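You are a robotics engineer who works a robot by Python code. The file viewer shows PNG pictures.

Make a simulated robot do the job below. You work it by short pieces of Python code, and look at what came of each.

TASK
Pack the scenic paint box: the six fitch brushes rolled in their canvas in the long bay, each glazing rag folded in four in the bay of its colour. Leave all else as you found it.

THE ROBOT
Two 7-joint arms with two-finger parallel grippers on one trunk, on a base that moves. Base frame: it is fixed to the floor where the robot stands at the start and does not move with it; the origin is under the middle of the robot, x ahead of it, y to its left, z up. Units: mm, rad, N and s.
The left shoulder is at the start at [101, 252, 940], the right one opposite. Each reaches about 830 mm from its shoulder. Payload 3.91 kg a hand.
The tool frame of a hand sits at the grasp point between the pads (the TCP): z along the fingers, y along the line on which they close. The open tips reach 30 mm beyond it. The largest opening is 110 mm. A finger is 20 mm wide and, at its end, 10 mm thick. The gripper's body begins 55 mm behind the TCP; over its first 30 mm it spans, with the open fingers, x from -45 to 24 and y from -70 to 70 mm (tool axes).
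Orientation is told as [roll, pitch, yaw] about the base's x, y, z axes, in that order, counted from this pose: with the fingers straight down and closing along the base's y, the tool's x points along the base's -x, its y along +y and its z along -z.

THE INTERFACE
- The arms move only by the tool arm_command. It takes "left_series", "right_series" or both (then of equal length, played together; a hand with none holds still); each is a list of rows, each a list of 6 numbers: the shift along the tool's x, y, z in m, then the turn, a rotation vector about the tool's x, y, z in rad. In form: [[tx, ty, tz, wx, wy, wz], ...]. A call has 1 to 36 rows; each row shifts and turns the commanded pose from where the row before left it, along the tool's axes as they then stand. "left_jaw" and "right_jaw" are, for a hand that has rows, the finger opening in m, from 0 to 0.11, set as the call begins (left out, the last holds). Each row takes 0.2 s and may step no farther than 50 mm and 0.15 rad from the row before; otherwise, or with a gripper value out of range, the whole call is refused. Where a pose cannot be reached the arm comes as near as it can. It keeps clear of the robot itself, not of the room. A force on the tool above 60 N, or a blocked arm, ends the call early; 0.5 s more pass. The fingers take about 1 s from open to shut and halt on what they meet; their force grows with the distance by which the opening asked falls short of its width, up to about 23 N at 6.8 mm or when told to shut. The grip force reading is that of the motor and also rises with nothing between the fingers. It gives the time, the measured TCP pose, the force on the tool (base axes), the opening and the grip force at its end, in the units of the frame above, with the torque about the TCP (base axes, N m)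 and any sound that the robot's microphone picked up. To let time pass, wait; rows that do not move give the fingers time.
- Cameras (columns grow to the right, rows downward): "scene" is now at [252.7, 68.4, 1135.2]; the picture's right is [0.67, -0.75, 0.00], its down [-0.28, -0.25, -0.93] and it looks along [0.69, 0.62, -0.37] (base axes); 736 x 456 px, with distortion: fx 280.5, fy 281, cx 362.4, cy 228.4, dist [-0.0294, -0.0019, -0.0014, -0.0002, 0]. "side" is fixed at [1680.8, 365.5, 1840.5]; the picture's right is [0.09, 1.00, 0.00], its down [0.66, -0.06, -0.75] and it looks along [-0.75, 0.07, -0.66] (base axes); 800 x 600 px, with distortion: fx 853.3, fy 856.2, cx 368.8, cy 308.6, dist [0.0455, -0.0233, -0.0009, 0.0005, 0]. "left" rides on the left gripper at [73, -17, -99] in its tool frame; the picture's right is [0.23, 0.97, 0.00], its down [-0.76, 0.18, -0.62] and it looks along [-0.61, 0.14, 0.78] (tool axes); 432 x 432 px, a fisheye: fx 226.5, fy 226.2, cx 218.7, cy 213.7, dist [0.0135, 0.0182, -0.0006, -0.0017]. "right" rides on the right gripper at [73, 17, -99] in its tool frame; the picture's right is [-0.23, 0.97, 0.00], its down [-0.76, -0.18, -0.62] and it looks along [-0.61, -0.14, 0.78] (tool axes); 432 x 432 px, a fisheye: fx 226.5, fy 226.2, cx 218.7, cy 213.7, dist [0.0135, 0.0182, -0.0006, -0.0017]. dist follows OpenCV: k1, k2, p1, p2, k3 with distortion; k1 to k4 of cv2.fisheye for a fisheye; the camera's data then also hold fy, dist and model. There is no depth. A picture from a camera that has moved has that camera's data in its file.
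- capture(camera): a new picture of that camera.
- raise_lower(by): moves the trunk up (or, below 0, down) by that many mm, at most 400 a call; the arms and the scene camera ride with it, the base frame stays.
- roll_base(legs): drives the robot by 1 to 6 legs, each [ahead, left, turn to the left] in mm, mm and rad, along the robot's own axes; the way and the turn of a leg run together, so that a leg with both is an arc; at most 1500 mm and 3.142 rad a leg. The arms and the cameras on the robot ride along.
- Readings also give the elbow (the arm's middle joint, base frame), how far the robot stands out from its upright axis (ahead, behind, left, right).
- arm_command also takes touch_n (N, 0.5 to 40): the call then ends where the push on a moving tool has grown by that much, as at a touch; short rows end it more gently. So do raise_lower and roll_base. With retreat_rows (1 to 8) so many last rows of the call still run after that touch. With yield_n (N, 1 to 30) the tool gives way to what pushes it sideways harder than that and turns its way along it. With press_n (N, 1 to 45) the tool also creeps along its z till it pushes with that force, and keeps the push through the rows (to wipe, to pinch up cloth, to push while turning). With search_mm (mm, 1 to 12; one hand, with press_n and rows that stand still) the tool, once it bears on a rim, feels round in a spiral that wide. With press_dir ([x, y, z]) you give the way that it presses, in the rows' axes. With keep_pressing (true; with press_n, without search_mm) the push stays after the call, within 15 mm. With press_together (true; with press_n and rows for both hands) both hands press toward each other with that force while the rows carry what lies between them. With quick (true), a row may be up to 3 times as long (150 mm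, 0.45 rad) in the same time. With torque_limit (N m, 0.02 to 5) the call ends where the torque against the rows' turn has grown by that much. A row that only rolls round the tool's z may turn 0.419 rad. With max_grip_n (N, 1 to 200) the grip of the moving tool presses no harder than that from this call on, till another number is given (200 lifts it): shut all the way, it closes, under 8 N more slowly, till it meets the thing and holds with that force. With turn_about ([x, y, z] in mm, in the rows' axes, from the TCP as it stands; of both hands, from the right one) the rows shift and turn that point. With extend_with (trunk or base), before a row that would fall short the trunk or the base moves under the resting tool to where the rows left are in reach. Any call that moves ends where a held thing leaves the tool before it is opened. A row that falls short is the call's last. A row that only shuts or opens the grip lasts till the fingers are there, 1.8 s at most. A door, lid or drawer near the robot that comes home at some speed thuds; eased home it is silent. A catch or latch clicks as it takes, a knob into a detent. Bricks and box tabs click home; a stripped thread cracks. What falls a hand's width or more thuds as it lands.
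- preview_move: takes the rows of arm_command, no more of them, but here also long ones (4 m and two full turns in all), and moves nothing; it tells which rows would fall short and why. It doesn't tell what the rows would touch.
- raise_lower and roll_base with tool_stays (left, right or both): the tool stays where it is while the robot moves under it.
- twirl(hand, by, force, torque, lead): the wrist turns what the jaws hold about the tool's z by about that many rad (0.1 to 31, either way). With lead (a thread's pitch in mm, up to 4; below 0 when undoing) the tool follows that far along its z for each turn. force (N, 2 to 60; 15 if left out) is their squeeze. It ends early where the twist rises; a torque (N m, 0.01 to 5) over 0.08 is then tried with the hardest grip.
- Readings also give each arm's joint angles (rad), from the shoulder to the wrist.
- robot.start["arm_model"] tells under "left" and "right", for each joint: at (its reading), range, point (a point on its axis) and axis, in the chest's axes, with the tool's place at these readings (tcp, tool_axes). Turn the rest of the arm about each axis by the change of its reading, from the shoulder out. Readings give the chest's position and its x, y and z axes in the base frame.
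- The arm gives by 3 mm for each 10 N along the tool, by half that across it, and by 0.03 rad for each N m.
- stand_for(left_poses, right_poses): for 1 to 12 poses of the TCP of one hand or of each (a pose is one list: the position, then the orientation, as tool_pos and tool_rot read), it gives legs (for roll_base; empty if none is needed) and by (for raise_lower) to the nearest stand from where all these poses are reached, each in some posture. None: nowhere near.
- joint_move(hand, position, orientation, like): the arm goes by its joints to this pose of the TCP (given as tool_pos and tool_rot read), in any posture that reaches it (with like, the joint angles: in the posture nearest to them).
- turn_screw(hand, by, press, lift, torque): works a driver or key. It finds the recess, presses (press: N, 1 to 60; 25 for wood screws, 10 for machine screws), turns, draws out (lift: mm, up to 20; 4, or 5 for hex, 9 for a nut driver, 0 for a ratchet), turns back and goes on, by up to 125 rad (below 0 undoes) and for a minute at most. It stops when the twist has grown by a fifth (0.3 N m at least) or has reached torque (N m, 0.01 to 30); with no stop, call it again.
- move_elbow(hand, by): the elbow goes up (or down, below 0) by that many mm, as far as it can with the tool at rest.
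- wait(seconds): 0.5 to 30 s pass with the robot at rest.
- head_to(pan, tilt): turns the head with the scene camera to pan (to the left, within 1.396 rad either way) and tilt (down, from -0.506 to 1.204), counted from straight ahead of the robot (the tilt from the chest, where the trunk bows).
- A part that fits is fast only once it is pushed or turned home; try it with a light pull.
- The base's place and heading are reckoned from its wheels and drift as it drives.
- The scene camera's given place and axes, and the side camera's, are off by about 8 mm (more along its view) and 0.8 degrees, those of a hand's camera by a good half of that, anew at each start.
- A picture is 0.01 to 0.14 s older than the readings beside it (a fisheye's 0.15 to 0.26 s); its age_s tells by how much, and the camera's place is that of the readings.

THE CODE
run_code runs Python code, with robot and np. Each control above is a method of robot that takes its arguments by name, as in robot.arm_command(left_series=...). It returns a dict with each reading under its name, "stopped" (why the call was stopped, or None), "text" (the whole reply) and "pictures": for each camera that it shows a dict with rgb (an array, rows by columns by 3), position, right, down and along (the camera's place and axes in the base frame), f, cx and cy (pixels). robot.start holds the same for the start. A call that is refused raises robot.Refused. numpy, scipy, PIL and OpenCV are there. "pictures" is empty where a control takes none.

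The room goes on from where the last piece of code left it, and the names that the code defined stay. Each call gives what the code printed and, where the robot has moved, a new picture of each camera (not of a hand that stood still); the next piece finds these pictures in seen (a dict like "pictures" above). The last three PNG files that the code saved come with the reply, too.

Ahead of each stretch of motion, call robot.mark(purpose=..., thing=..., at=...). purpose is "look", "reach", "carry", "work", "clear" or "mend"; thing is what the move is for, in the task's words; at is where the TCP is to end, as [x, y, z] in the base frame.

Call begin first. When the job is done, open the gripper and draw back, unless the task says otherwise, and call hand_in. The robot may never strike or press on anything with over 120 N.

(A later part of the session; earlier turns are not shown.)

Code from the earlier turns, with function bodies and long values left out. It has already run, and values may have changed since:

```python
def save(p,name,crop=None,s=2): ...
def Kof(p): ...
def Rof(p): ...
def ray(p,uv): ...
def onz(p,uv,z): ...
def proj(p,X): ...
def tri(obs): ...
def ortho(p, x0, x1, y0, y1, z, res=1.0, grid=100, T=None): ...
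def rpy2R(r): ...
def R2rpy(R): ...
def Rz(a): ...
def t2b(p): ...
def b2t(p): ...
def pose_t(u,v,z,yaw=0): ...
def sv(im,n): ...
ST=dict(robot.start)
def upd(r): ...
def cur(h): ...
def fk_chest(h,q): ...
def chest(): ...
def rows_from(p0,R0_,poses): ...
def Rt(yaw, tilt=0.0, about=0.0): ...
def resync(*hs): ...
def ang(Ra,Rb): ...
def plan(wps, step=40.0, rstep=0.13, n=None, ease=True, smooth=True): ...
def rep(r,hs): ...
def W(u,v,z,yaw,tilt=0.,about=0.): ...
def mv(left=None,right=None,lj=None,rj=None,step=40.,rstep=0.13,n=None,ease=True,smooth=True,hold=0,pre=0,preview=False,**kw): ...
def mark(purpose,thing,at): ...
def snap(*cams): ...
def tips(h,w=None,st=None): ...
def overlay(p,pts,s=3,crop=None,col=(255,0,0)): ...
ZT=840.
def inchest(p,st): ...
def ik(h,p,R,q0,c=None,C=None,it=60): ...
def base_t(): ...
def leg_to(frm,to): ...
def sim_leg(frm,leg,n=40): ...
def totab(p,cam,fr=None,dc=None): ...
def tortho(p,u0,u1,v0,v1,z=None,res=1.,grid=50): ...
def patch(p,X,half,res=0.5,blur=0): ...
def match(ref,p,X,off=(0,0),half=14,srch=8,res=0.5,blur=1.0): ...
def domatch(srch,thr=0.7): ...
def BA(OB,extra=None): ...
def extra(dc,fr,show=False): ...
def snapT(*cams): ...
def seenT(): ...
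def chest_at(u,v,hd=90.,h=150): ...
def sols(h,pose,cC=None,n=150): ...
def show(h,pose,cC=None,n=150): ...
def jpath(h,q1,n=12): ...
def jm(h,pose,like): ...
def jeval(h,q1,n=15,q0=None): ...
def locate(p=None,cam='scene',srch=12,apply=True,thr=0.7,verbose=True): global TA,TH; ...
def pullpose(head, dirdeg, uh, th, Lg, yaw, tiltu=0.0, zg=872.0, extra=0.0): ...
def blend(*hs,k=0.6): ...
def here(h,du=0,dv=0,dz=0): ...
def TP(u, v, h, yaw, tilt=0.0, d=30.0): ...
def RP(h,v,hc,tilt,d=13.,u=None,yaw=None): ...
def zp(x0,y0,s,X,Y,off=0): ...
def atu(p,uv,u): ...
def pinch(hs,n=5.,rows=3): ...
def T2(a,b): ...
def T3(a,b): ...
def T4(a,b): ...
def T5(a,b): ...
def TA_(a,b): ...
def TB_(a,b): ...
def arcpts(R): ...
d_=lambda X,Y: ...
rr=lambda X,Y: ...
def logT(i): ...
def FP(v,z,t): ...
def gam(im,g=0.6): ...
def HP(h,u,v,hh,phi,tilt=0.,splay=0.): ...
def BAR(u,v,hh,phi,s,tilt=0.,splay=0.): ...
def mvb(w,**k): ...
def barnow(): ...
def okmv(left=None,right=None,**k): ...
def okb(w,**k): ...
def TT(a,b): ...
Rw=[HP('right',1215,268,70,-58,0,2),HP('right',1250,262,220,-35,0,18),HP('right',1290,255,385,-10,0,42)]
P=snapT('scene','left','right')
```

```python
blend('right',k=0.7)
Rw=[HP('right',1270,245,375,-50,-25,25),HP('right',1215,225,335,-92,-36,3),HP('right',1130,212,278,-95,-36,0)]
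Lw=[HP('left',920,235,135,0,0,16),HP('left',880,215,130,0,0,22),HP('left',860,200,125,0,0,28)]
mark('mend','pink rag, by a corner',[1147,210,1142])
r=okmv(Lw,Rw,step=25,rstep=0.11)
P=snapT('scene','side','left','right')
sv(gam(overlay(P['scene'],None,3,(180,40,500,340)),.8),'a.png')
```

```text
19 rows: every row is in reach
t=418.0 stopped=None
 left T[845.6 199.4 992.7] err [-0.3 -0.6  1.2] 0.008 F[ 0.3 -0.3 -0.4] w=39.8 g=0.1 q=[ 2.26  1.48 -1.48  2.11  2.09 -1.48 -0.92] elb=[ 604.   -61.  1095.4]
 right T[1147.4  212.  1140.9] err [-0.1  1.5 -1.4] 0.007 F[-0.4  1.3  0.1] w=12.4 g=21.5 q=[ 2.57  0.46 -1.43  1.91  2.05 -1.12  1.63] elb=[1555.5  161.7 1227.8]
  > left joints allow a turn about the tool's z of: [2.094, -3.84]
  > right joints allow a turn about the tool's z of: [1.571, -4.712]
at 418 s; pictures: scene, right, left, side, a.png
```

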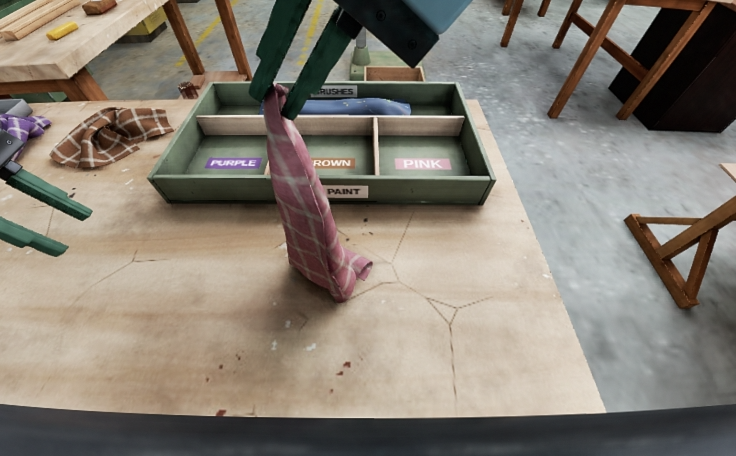

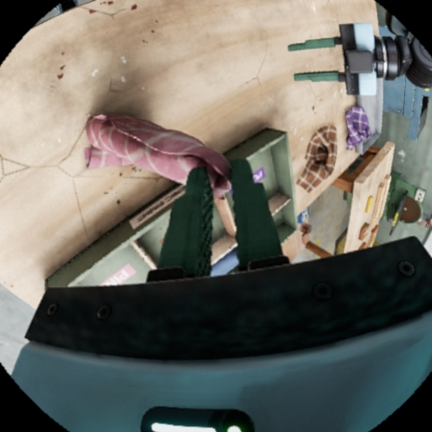

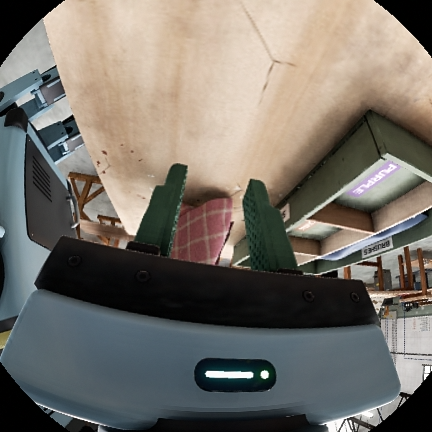

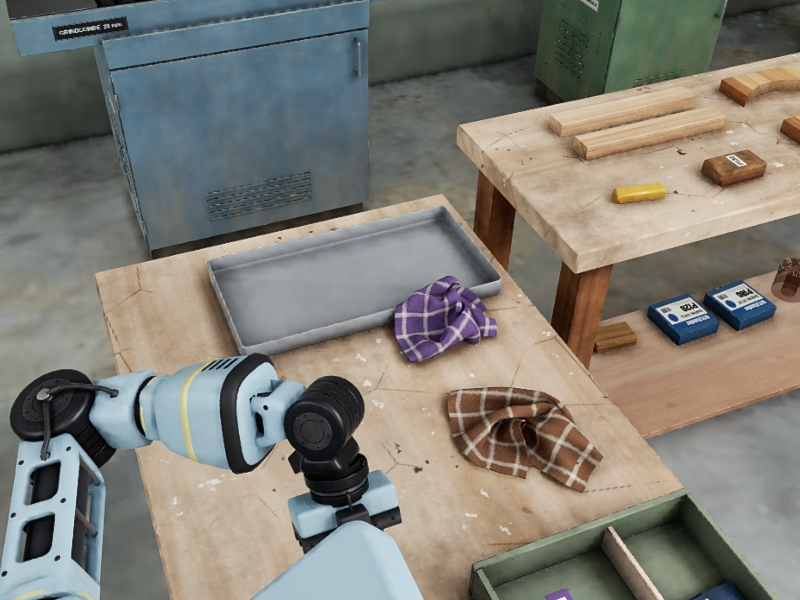

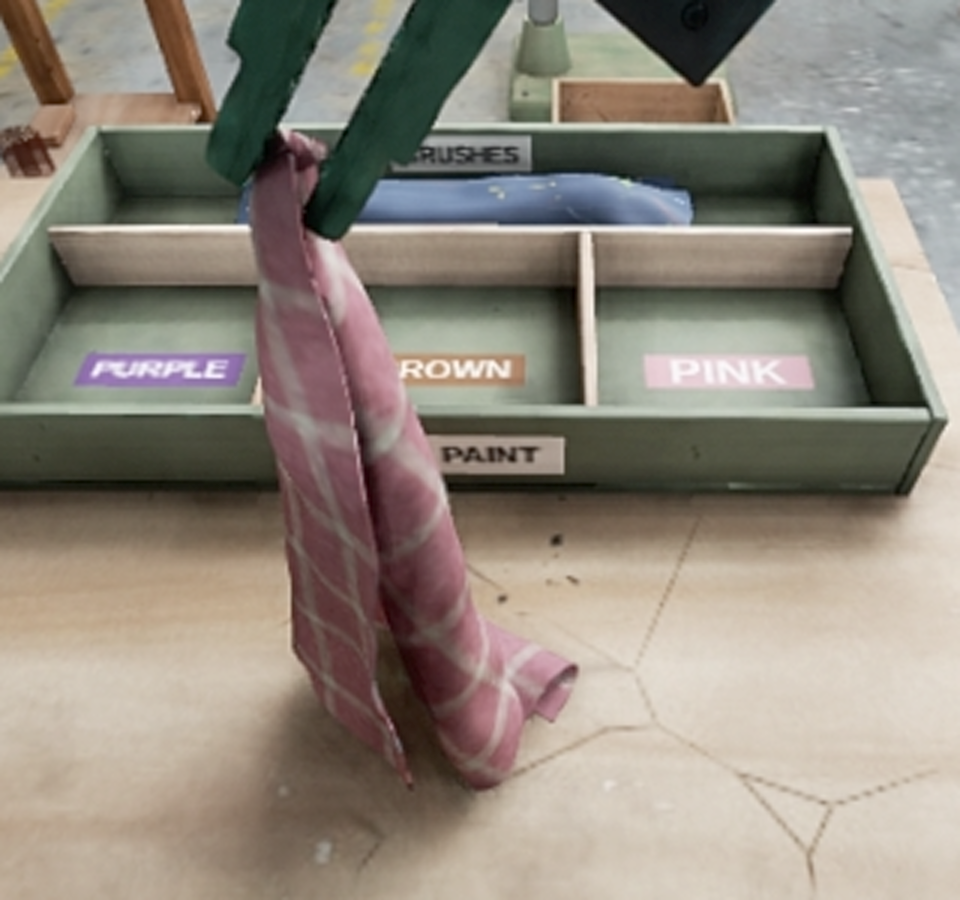

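```python
P=snapT('scene','left','right','side')
sv(overlay(P['scene'],None,2),'a.png');sv(overlay(P['left'],None,2),'b.png');sv(overlay(P['right'],None,2),'c.png')
print(ST['text'][:1500])
```

```text
time: 418.0
left_tool_pos: [1142.6, 399.4, 992.7]
left_tool_rot: [0.004, -0.482, 0.298]
left_contact_force: [0.4, -0.2, -0.4]
left_torque: [0.0, 0.01, 0.02]
left_grip_width: 39.8
left_grasp_force: 0.1
left_joint angles: [2.262, 1.482, -1.484, 2.11, 2.091, -1.475, -0.915]
left_elbow: [988.8, 79.2, 1095.4]
right_tool_pos: [1427.2, 500.7, 1140.9]
right_tool_rot: [0.629, 0.0, 1.777]
right_contact_force: [-0.8, 1.1, 0.1]
right_torque: [0.04, 0.02, 0.01]
right_grip_width: 12.4
right_grasp_force: 21.5
right_joint angles: [2.566, 0.464, -1.426, 1.913, 2.046, -1.119, 1.628]
right_elbow: [1831.9, 573.4, 1227.8]
left joints allow a turn about the tool's z of: [2.094, -3.84]
right joints allow a turn about the tool's z of: [1.571, -4.712]
trunk travel left (down, up): [-348.0, 166.0]
robot x, y, heading: [1583.2, 126.3, 1.878]
stands out: [446.0, 306.0, 648.0, 437.0]
chest position: [1564.6, 184.9, 1095.1]
chest axes: [[-0.259, 0.8192, -0.5117], [-0.9535, -0.3015, 0.0001], [-0.1542, 0.4879, 0.8592]]
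head pan, tilt: [0.002, 0.948]
at 420 s; pictures: a.png, b.png, c.png
```

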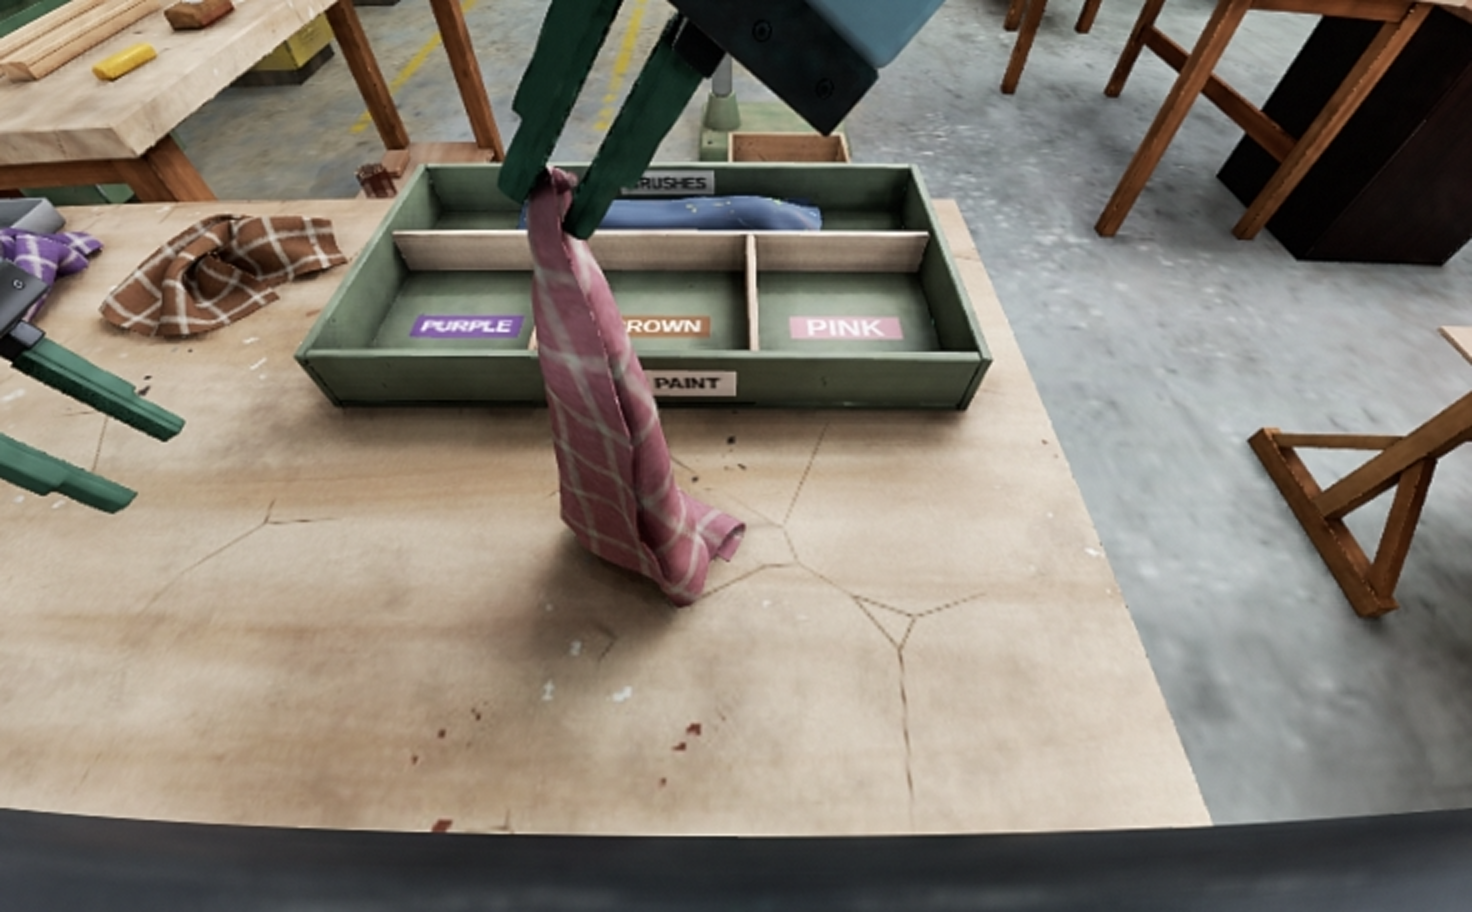

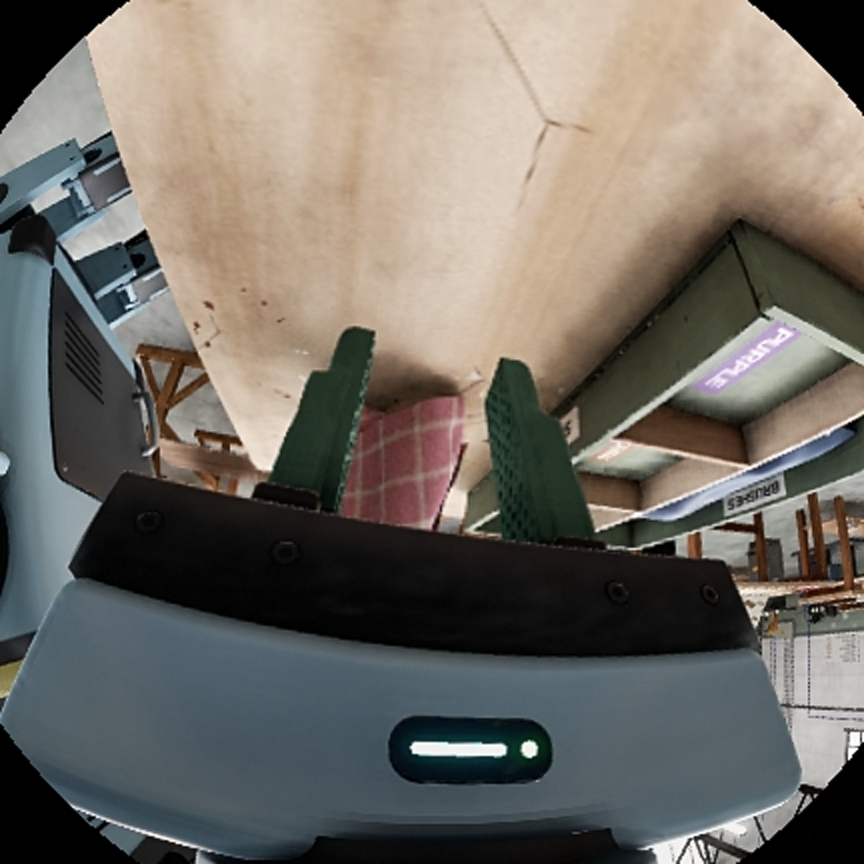

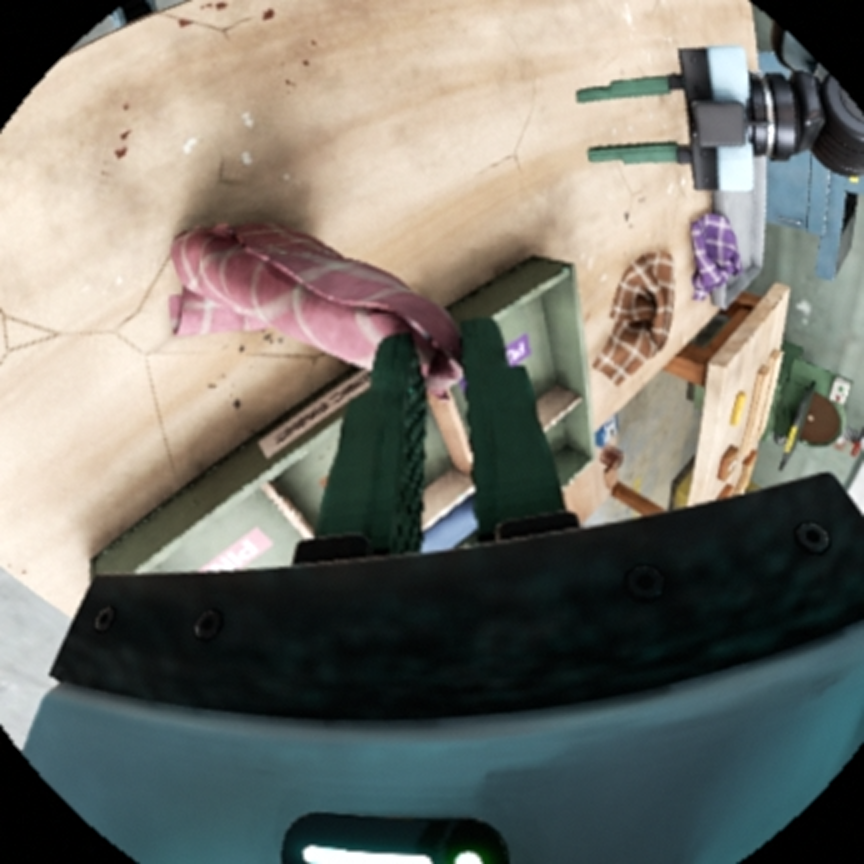

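```python
mark('mend','pink glazing rag',[1350,215,ZT+50])
w=[HP('right',1160,210,218,-95,-32,0),HP('right',1255,212,118,-95,-26,0),HP('right',1345,215,30,-95,-20,0)]
r=okmv(right=w,step=30)
P=snapT('scene','left','right')
sv(overlay(P['scene'],None,2),'a.png');sv(tortho(P['scene'],1000,1450,50,350,res=0.5),'b.png');sv(overlay(P['left'],None,2),'c.png')
```

```text
12 rows: every row is in reach
t=422.6 stopped=None
 right T[1356.7  212.4  897.6] err [ 1.5 -1.7 -0.6] 0.005 F[-0.3 -0.3  0.2] w=12.3 g=21.6 q=[ 2.29  1.02 -1.8   2.29  1.67 -1.11  1.33] elb=[1702.    85.9 1112.3]
  > right joints allow a turn about the tool's z of: [1.571, -4.189]
at 423 s; pictures: scene, right, side, a.png, b.png, c.png
```

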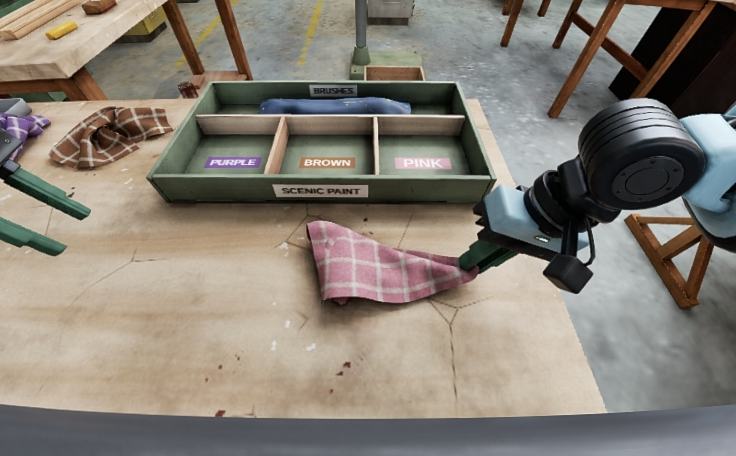

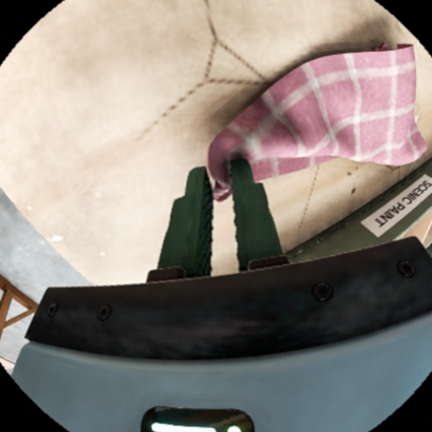

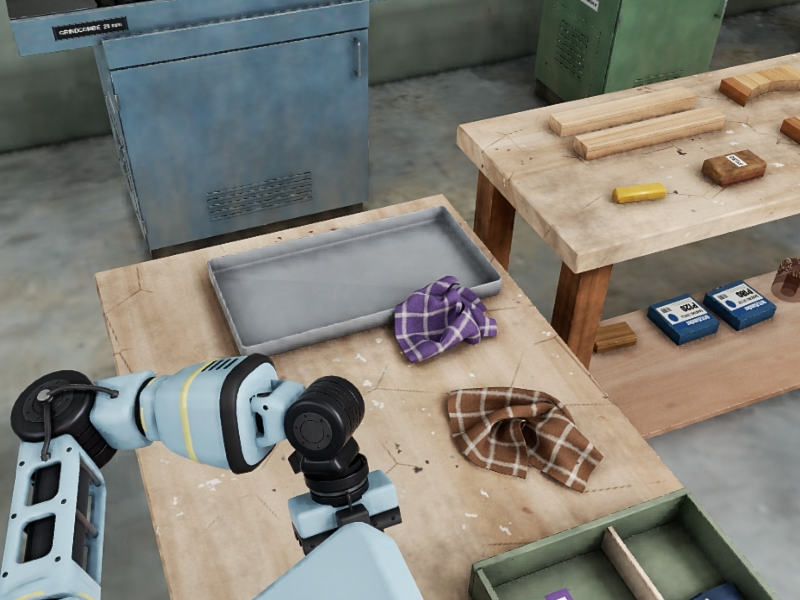

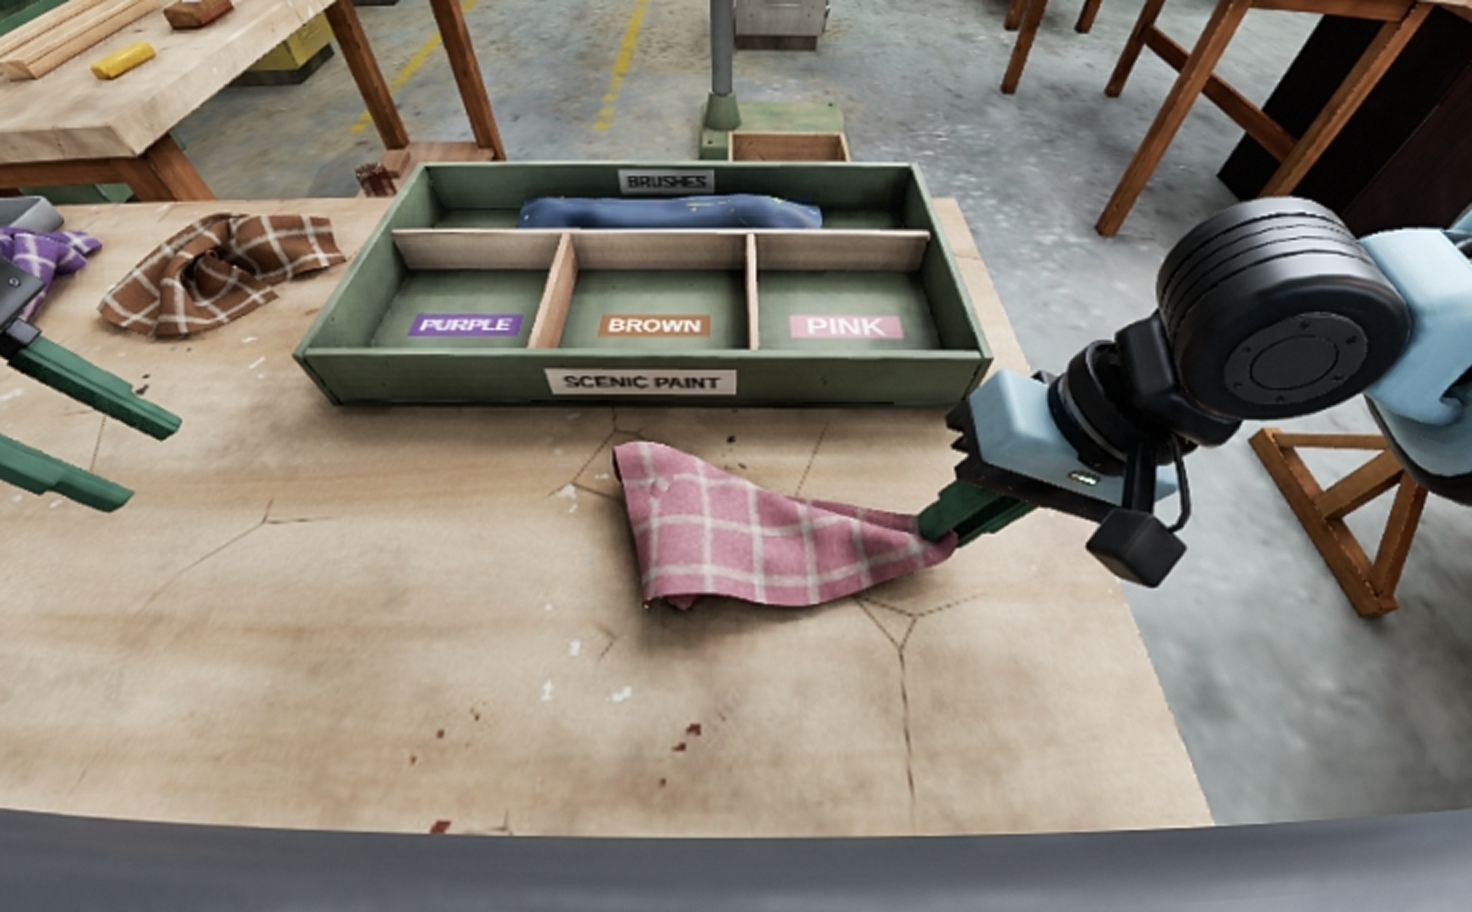

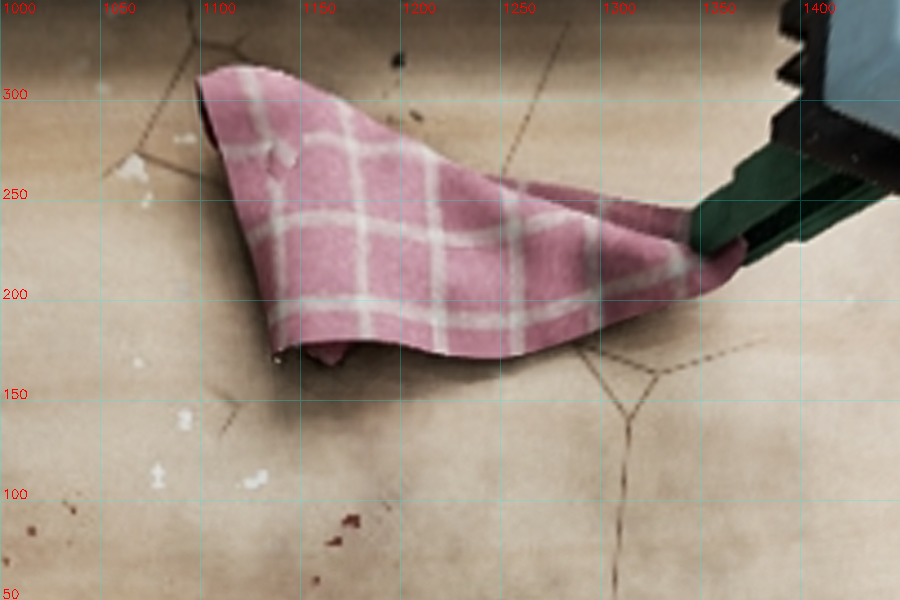

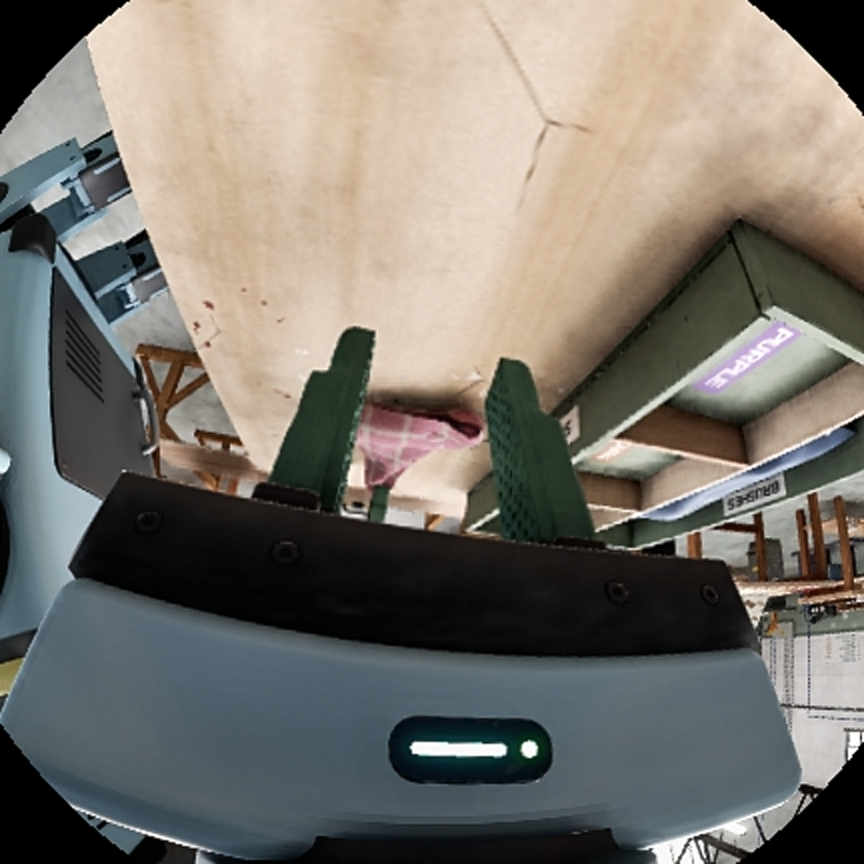

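```python
sv(gam(overlay(P['scene'],None,7,(290,210,430,325)),0.8),'a.png');sv(gam(overlay(P['right'],None,7,(300,20,432,180)),0.9),'b.png');sv(gam(overlay(P['left'],None,8,(160,170,280,270)),0.8),'c.png')
```

```text
at 423 s; pictures: a.png, b.png, c.png
```

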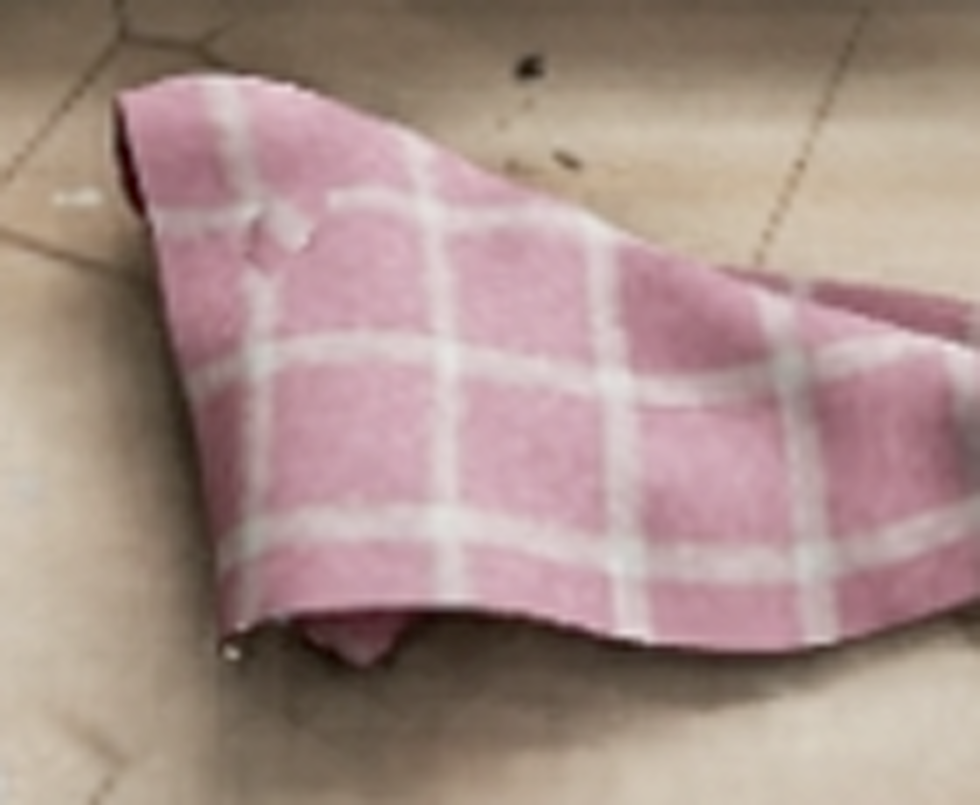

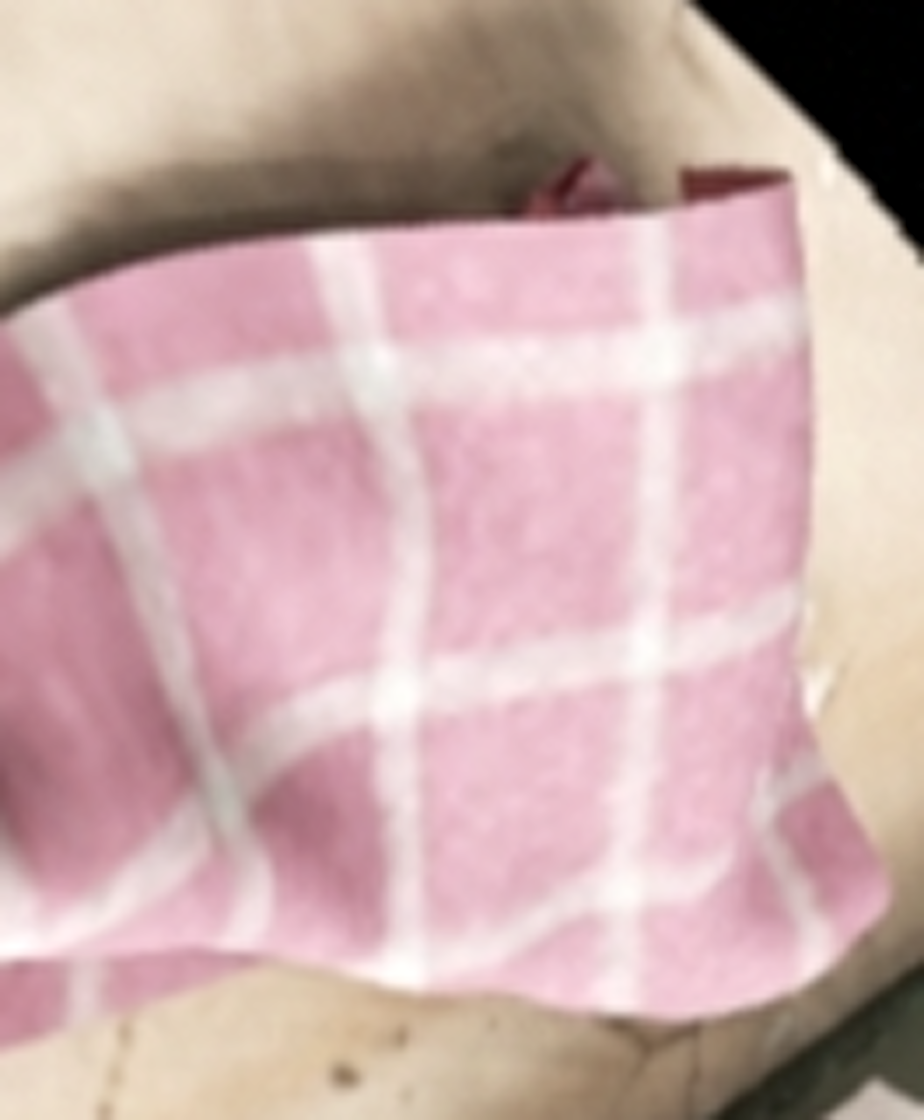

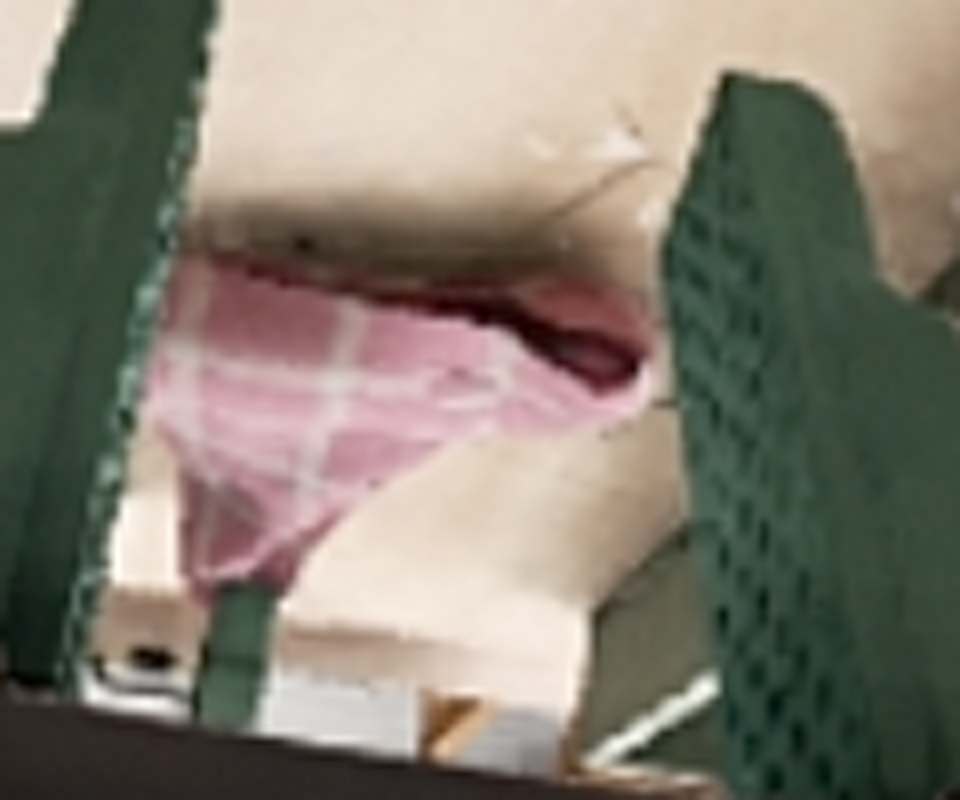

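```python
S=lambda X,Y: zp(290,210,7,X,Y); Rr=lambda X,Y: zp(300,20,7,X,Y); Ll=lambda X,Y: zp(160,170,8,X,Y)
for nm,a,b in [('crease corner',(222,640),(790,178)),('lower tip',(365,665),(585,158)),('x1',(250,545),(660,352)),('x2',(447,525),(370,380)),('edge1',(450,605),(340,233)),('x3',(258,360),(648,650)),('x4',(447,358),(397,700)),('far',(118,100),(888,890))]:
    print(nm,tri([(P['scene'],S(*a)),(P['right'],Rr(*b))]))
print(onz(P['right'],Rr(685,175),ZT+2),onz(P['right'],Rr(685,175),ZT+8),onz(P['right'],Rr(585,158),ZT+3),onz(P['scene'],S(365,665),ZT+3))
print(P['right']['position'],P['scene']['position'],P['left']['position'])
```

```text
crease corner (array([1140.4,  163.1,  867.9]), [1.2, 1.2])
lower tip (array([1166.8,  162.2,  853.1]), [0.5, 0.5])
x1 (array([1141.3,  190.7,  847.2]), [0.3, 0.3])
x2 (array([1181.9,  197.6,  827.9]), [5.7, 5.7])
edge1 (array([1183.7,  178. ,  827.8]), [7.1, 7.1])
x3 (array([1139.,  237.,  844.]), [1.4, 1.4])
x4 (array([1179.9,  243.7,  826.2]), [2.1, 2.1])
far (array([1108.5,  277.7,  879.9]), [1.7, 1.7])
[1123.   166.7  842. ] [1133.3  165.9  848. ] [1151.7  163.   843. ] [1165.9  166.5  843. ]
[1366.3  146.3  983.5] [1196.2   23.8 1224.1] [ 731.8  183.5 1047.9]
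at 423 s; pictures: none, as the robot has not moved
```

```python
print(onz(P['scene'],S(232,652),ZT),onz(P['right'],Rr(832,182),ZT))
print(onz(P['scene'],S(78,197),ZT),onz(P['right'],Rr(820,685),ZT))
print(onz(P['scene'],S(528,67),ZT),onz(P['right'],Rr(343,1077),ZT))
sv(gam(tortho(P['right'],1000,1300,100,340,res=0.4),0.9),'a.png');sv(gam(tortho(P['scene'],1000,1300,100,340,res=0.4),0.7),'b.png')
```

```text
[1138.5  170.2  840. ] [1068.4  169.8  840. ]
[1092.4  281.   840. ] [1064.7  263.3  840. ]
[1198.5  320.3  840. ] [1208.3  290.9  840. ]
at 423 s; pictures: a.png, b.png
```

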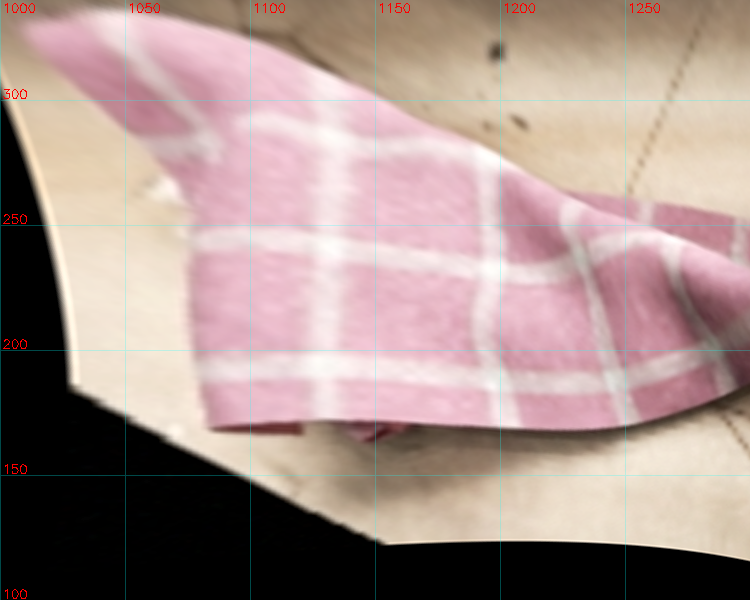

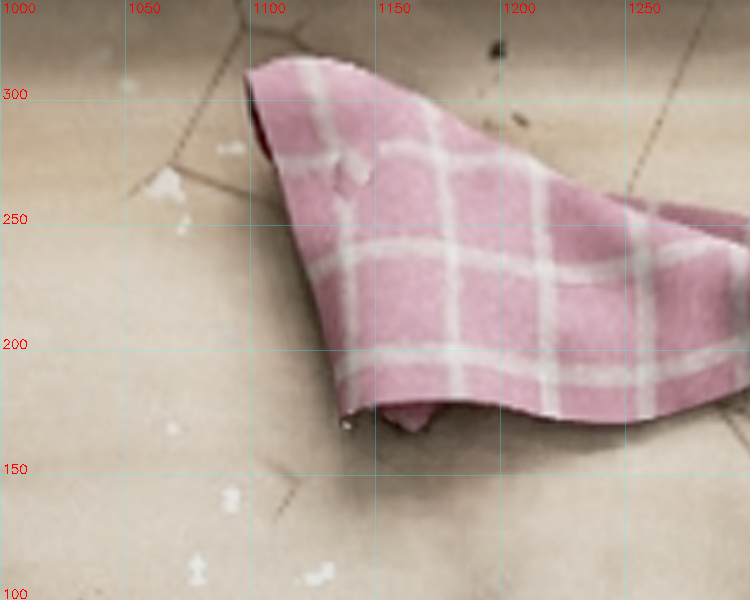

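```python
mark('reach','pink glazing rag',[1110,178,ZT+80])
r=okmv(left=[HP('left',1000,185,95,0,0,24),HP('left',1105,178,52,0,0,18)],lj=42)
P=snapT('scene','left','right')
sv(gam(overlay(P['left'],None,4,(100,110,330,300)),0.7),'a.png');sv(gam(overlay(P['scene'],None,5,(250,190,430,335)),0.8),'b.png')
```

```text
8 rows: every row is in reach
t=424.9 stopped=None
 left T[1096.4  177.7  922.1] err [ 0.7 -0.3  1.6] 0.006 F[-0.5  0.1 -0.8] w=41.8 g=0.1 q=[ 2.25  0.73 -1.65  2.32  1.66 -1.2   0.01] elb=[ 729.6  147.8 1118.8]
  > left joints allow a turn about the tool's z of: [2.967, -2.967]
at 425 s; pictures: scene, left, side, a.png, b.png
```

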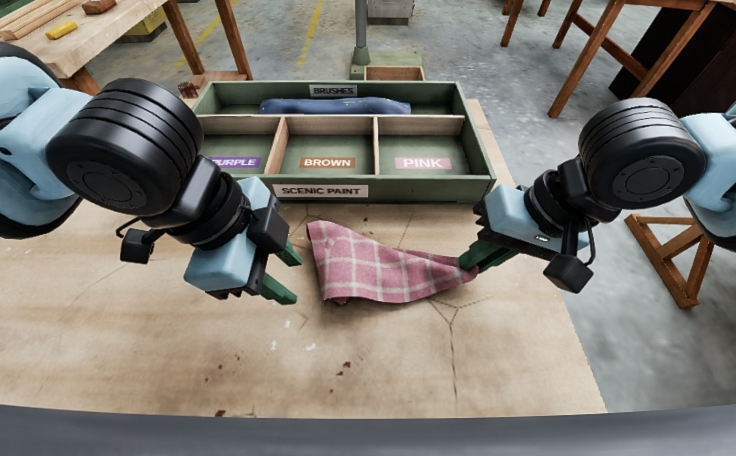

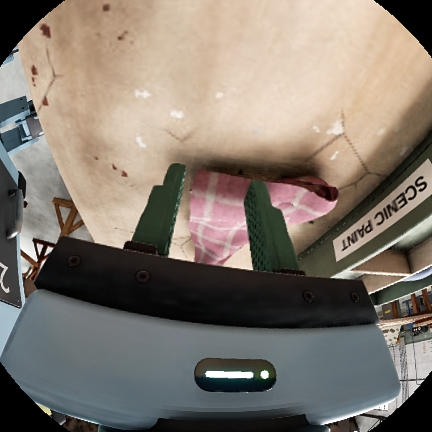

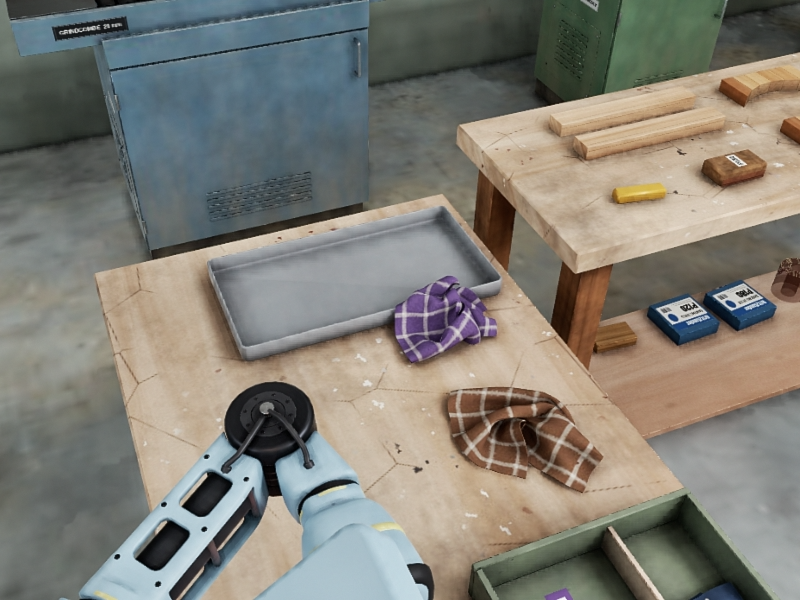

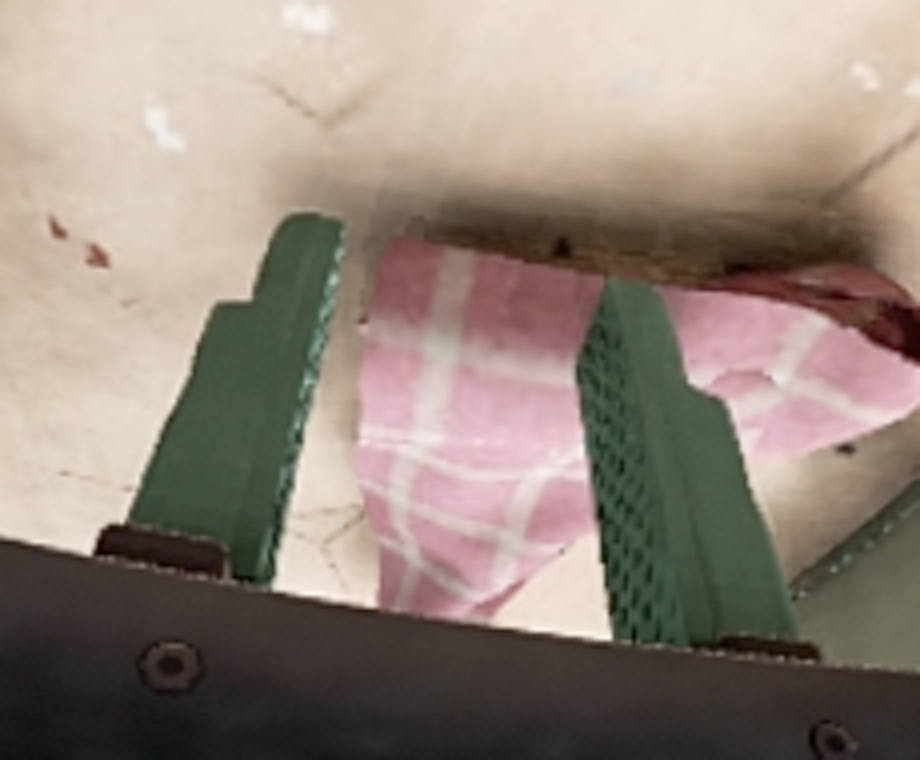

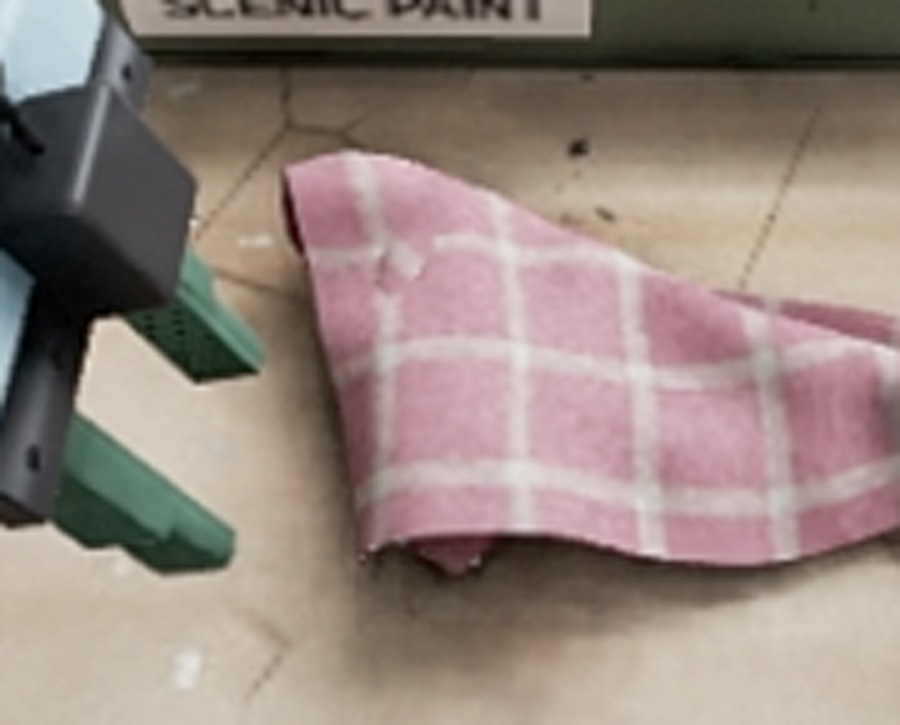

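```python
S=lambda X,Y: zp(250,190,5,X,Y); Ll=lambda X,Y: zp(100,110,4,X,Y)
for nm,a,b in [('corner',(364,556),(393,238)),('x1',(378,487),(443,355)),('x2',(520,475),(420,440)),('edge l1',(358,500),(460,250)),('edge l2',(335,378),(660,285)),('x4',(390,255),(780,380))]:
    print(nm,tri([(P['scene'],S(*a)),(P['left'],Ll(*b))]))
print(onz(P['left'],Ll(562,247),ZT),onz(P['left'],Ll(720,280),ZT+3))
```

```text
corner (array([1139.2,  166.9,  851.6]), [1.5, 1.5])
x1 (array([1145.4,  179.5,  875.7]), [1.1, 1.1])
x2 (array([1183. ,  182. ,  875.1]), [0.3, 0.3])
edge l1 (array([1136.5,  182.1,  854.1]), [1.7, 1.7])
edge l2 (array([1127.3,  222.3,  858.9]), [2.0, 2.0])
x4 (array([1141.2,  259.2,  867.2]), [1.3, 1.3])
[1141.7  205.8  840. ] [1137.8  245.5  843. ]
at 425 s; pictures: none, as the robot has not moved
```

```python
mark('reach','pink glazing rag',[1134,181,ZT+30])
r=okmv(left=[HP('left',1140,181,46,0,0,6),HP('left',1140,181,28,0,0,2),HP('left',1134,181,5,0,0,0)],lj=38,step=14)
P=snapT('scene','left')
sv(gam(overlay(P['left'],None,4,(100,90,330,280)),0.7),'a.png');sv(gam(overlay(P['scene'],None,5,(250,190,430,335)),0.8),'b.png')
```

```text
7 rows: every row is in reach
t=427.2 stopped=None
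 left T[1133.3  180.   876. ] err [-0.7 -1.   1. ] 0.004 F[0.2 0.7 0.5] w=37.6 g=0.3 q=[ 2.27  0.38 -1.78  2.15  1.61 -1.37  0.17] elb=[ 832.5  199.6 1129.3]
  > left joints allow a turn about the tool's z of: [3.142, -2.793]
at 427 s; pictures: scene, left, side, a.png, b.png
```

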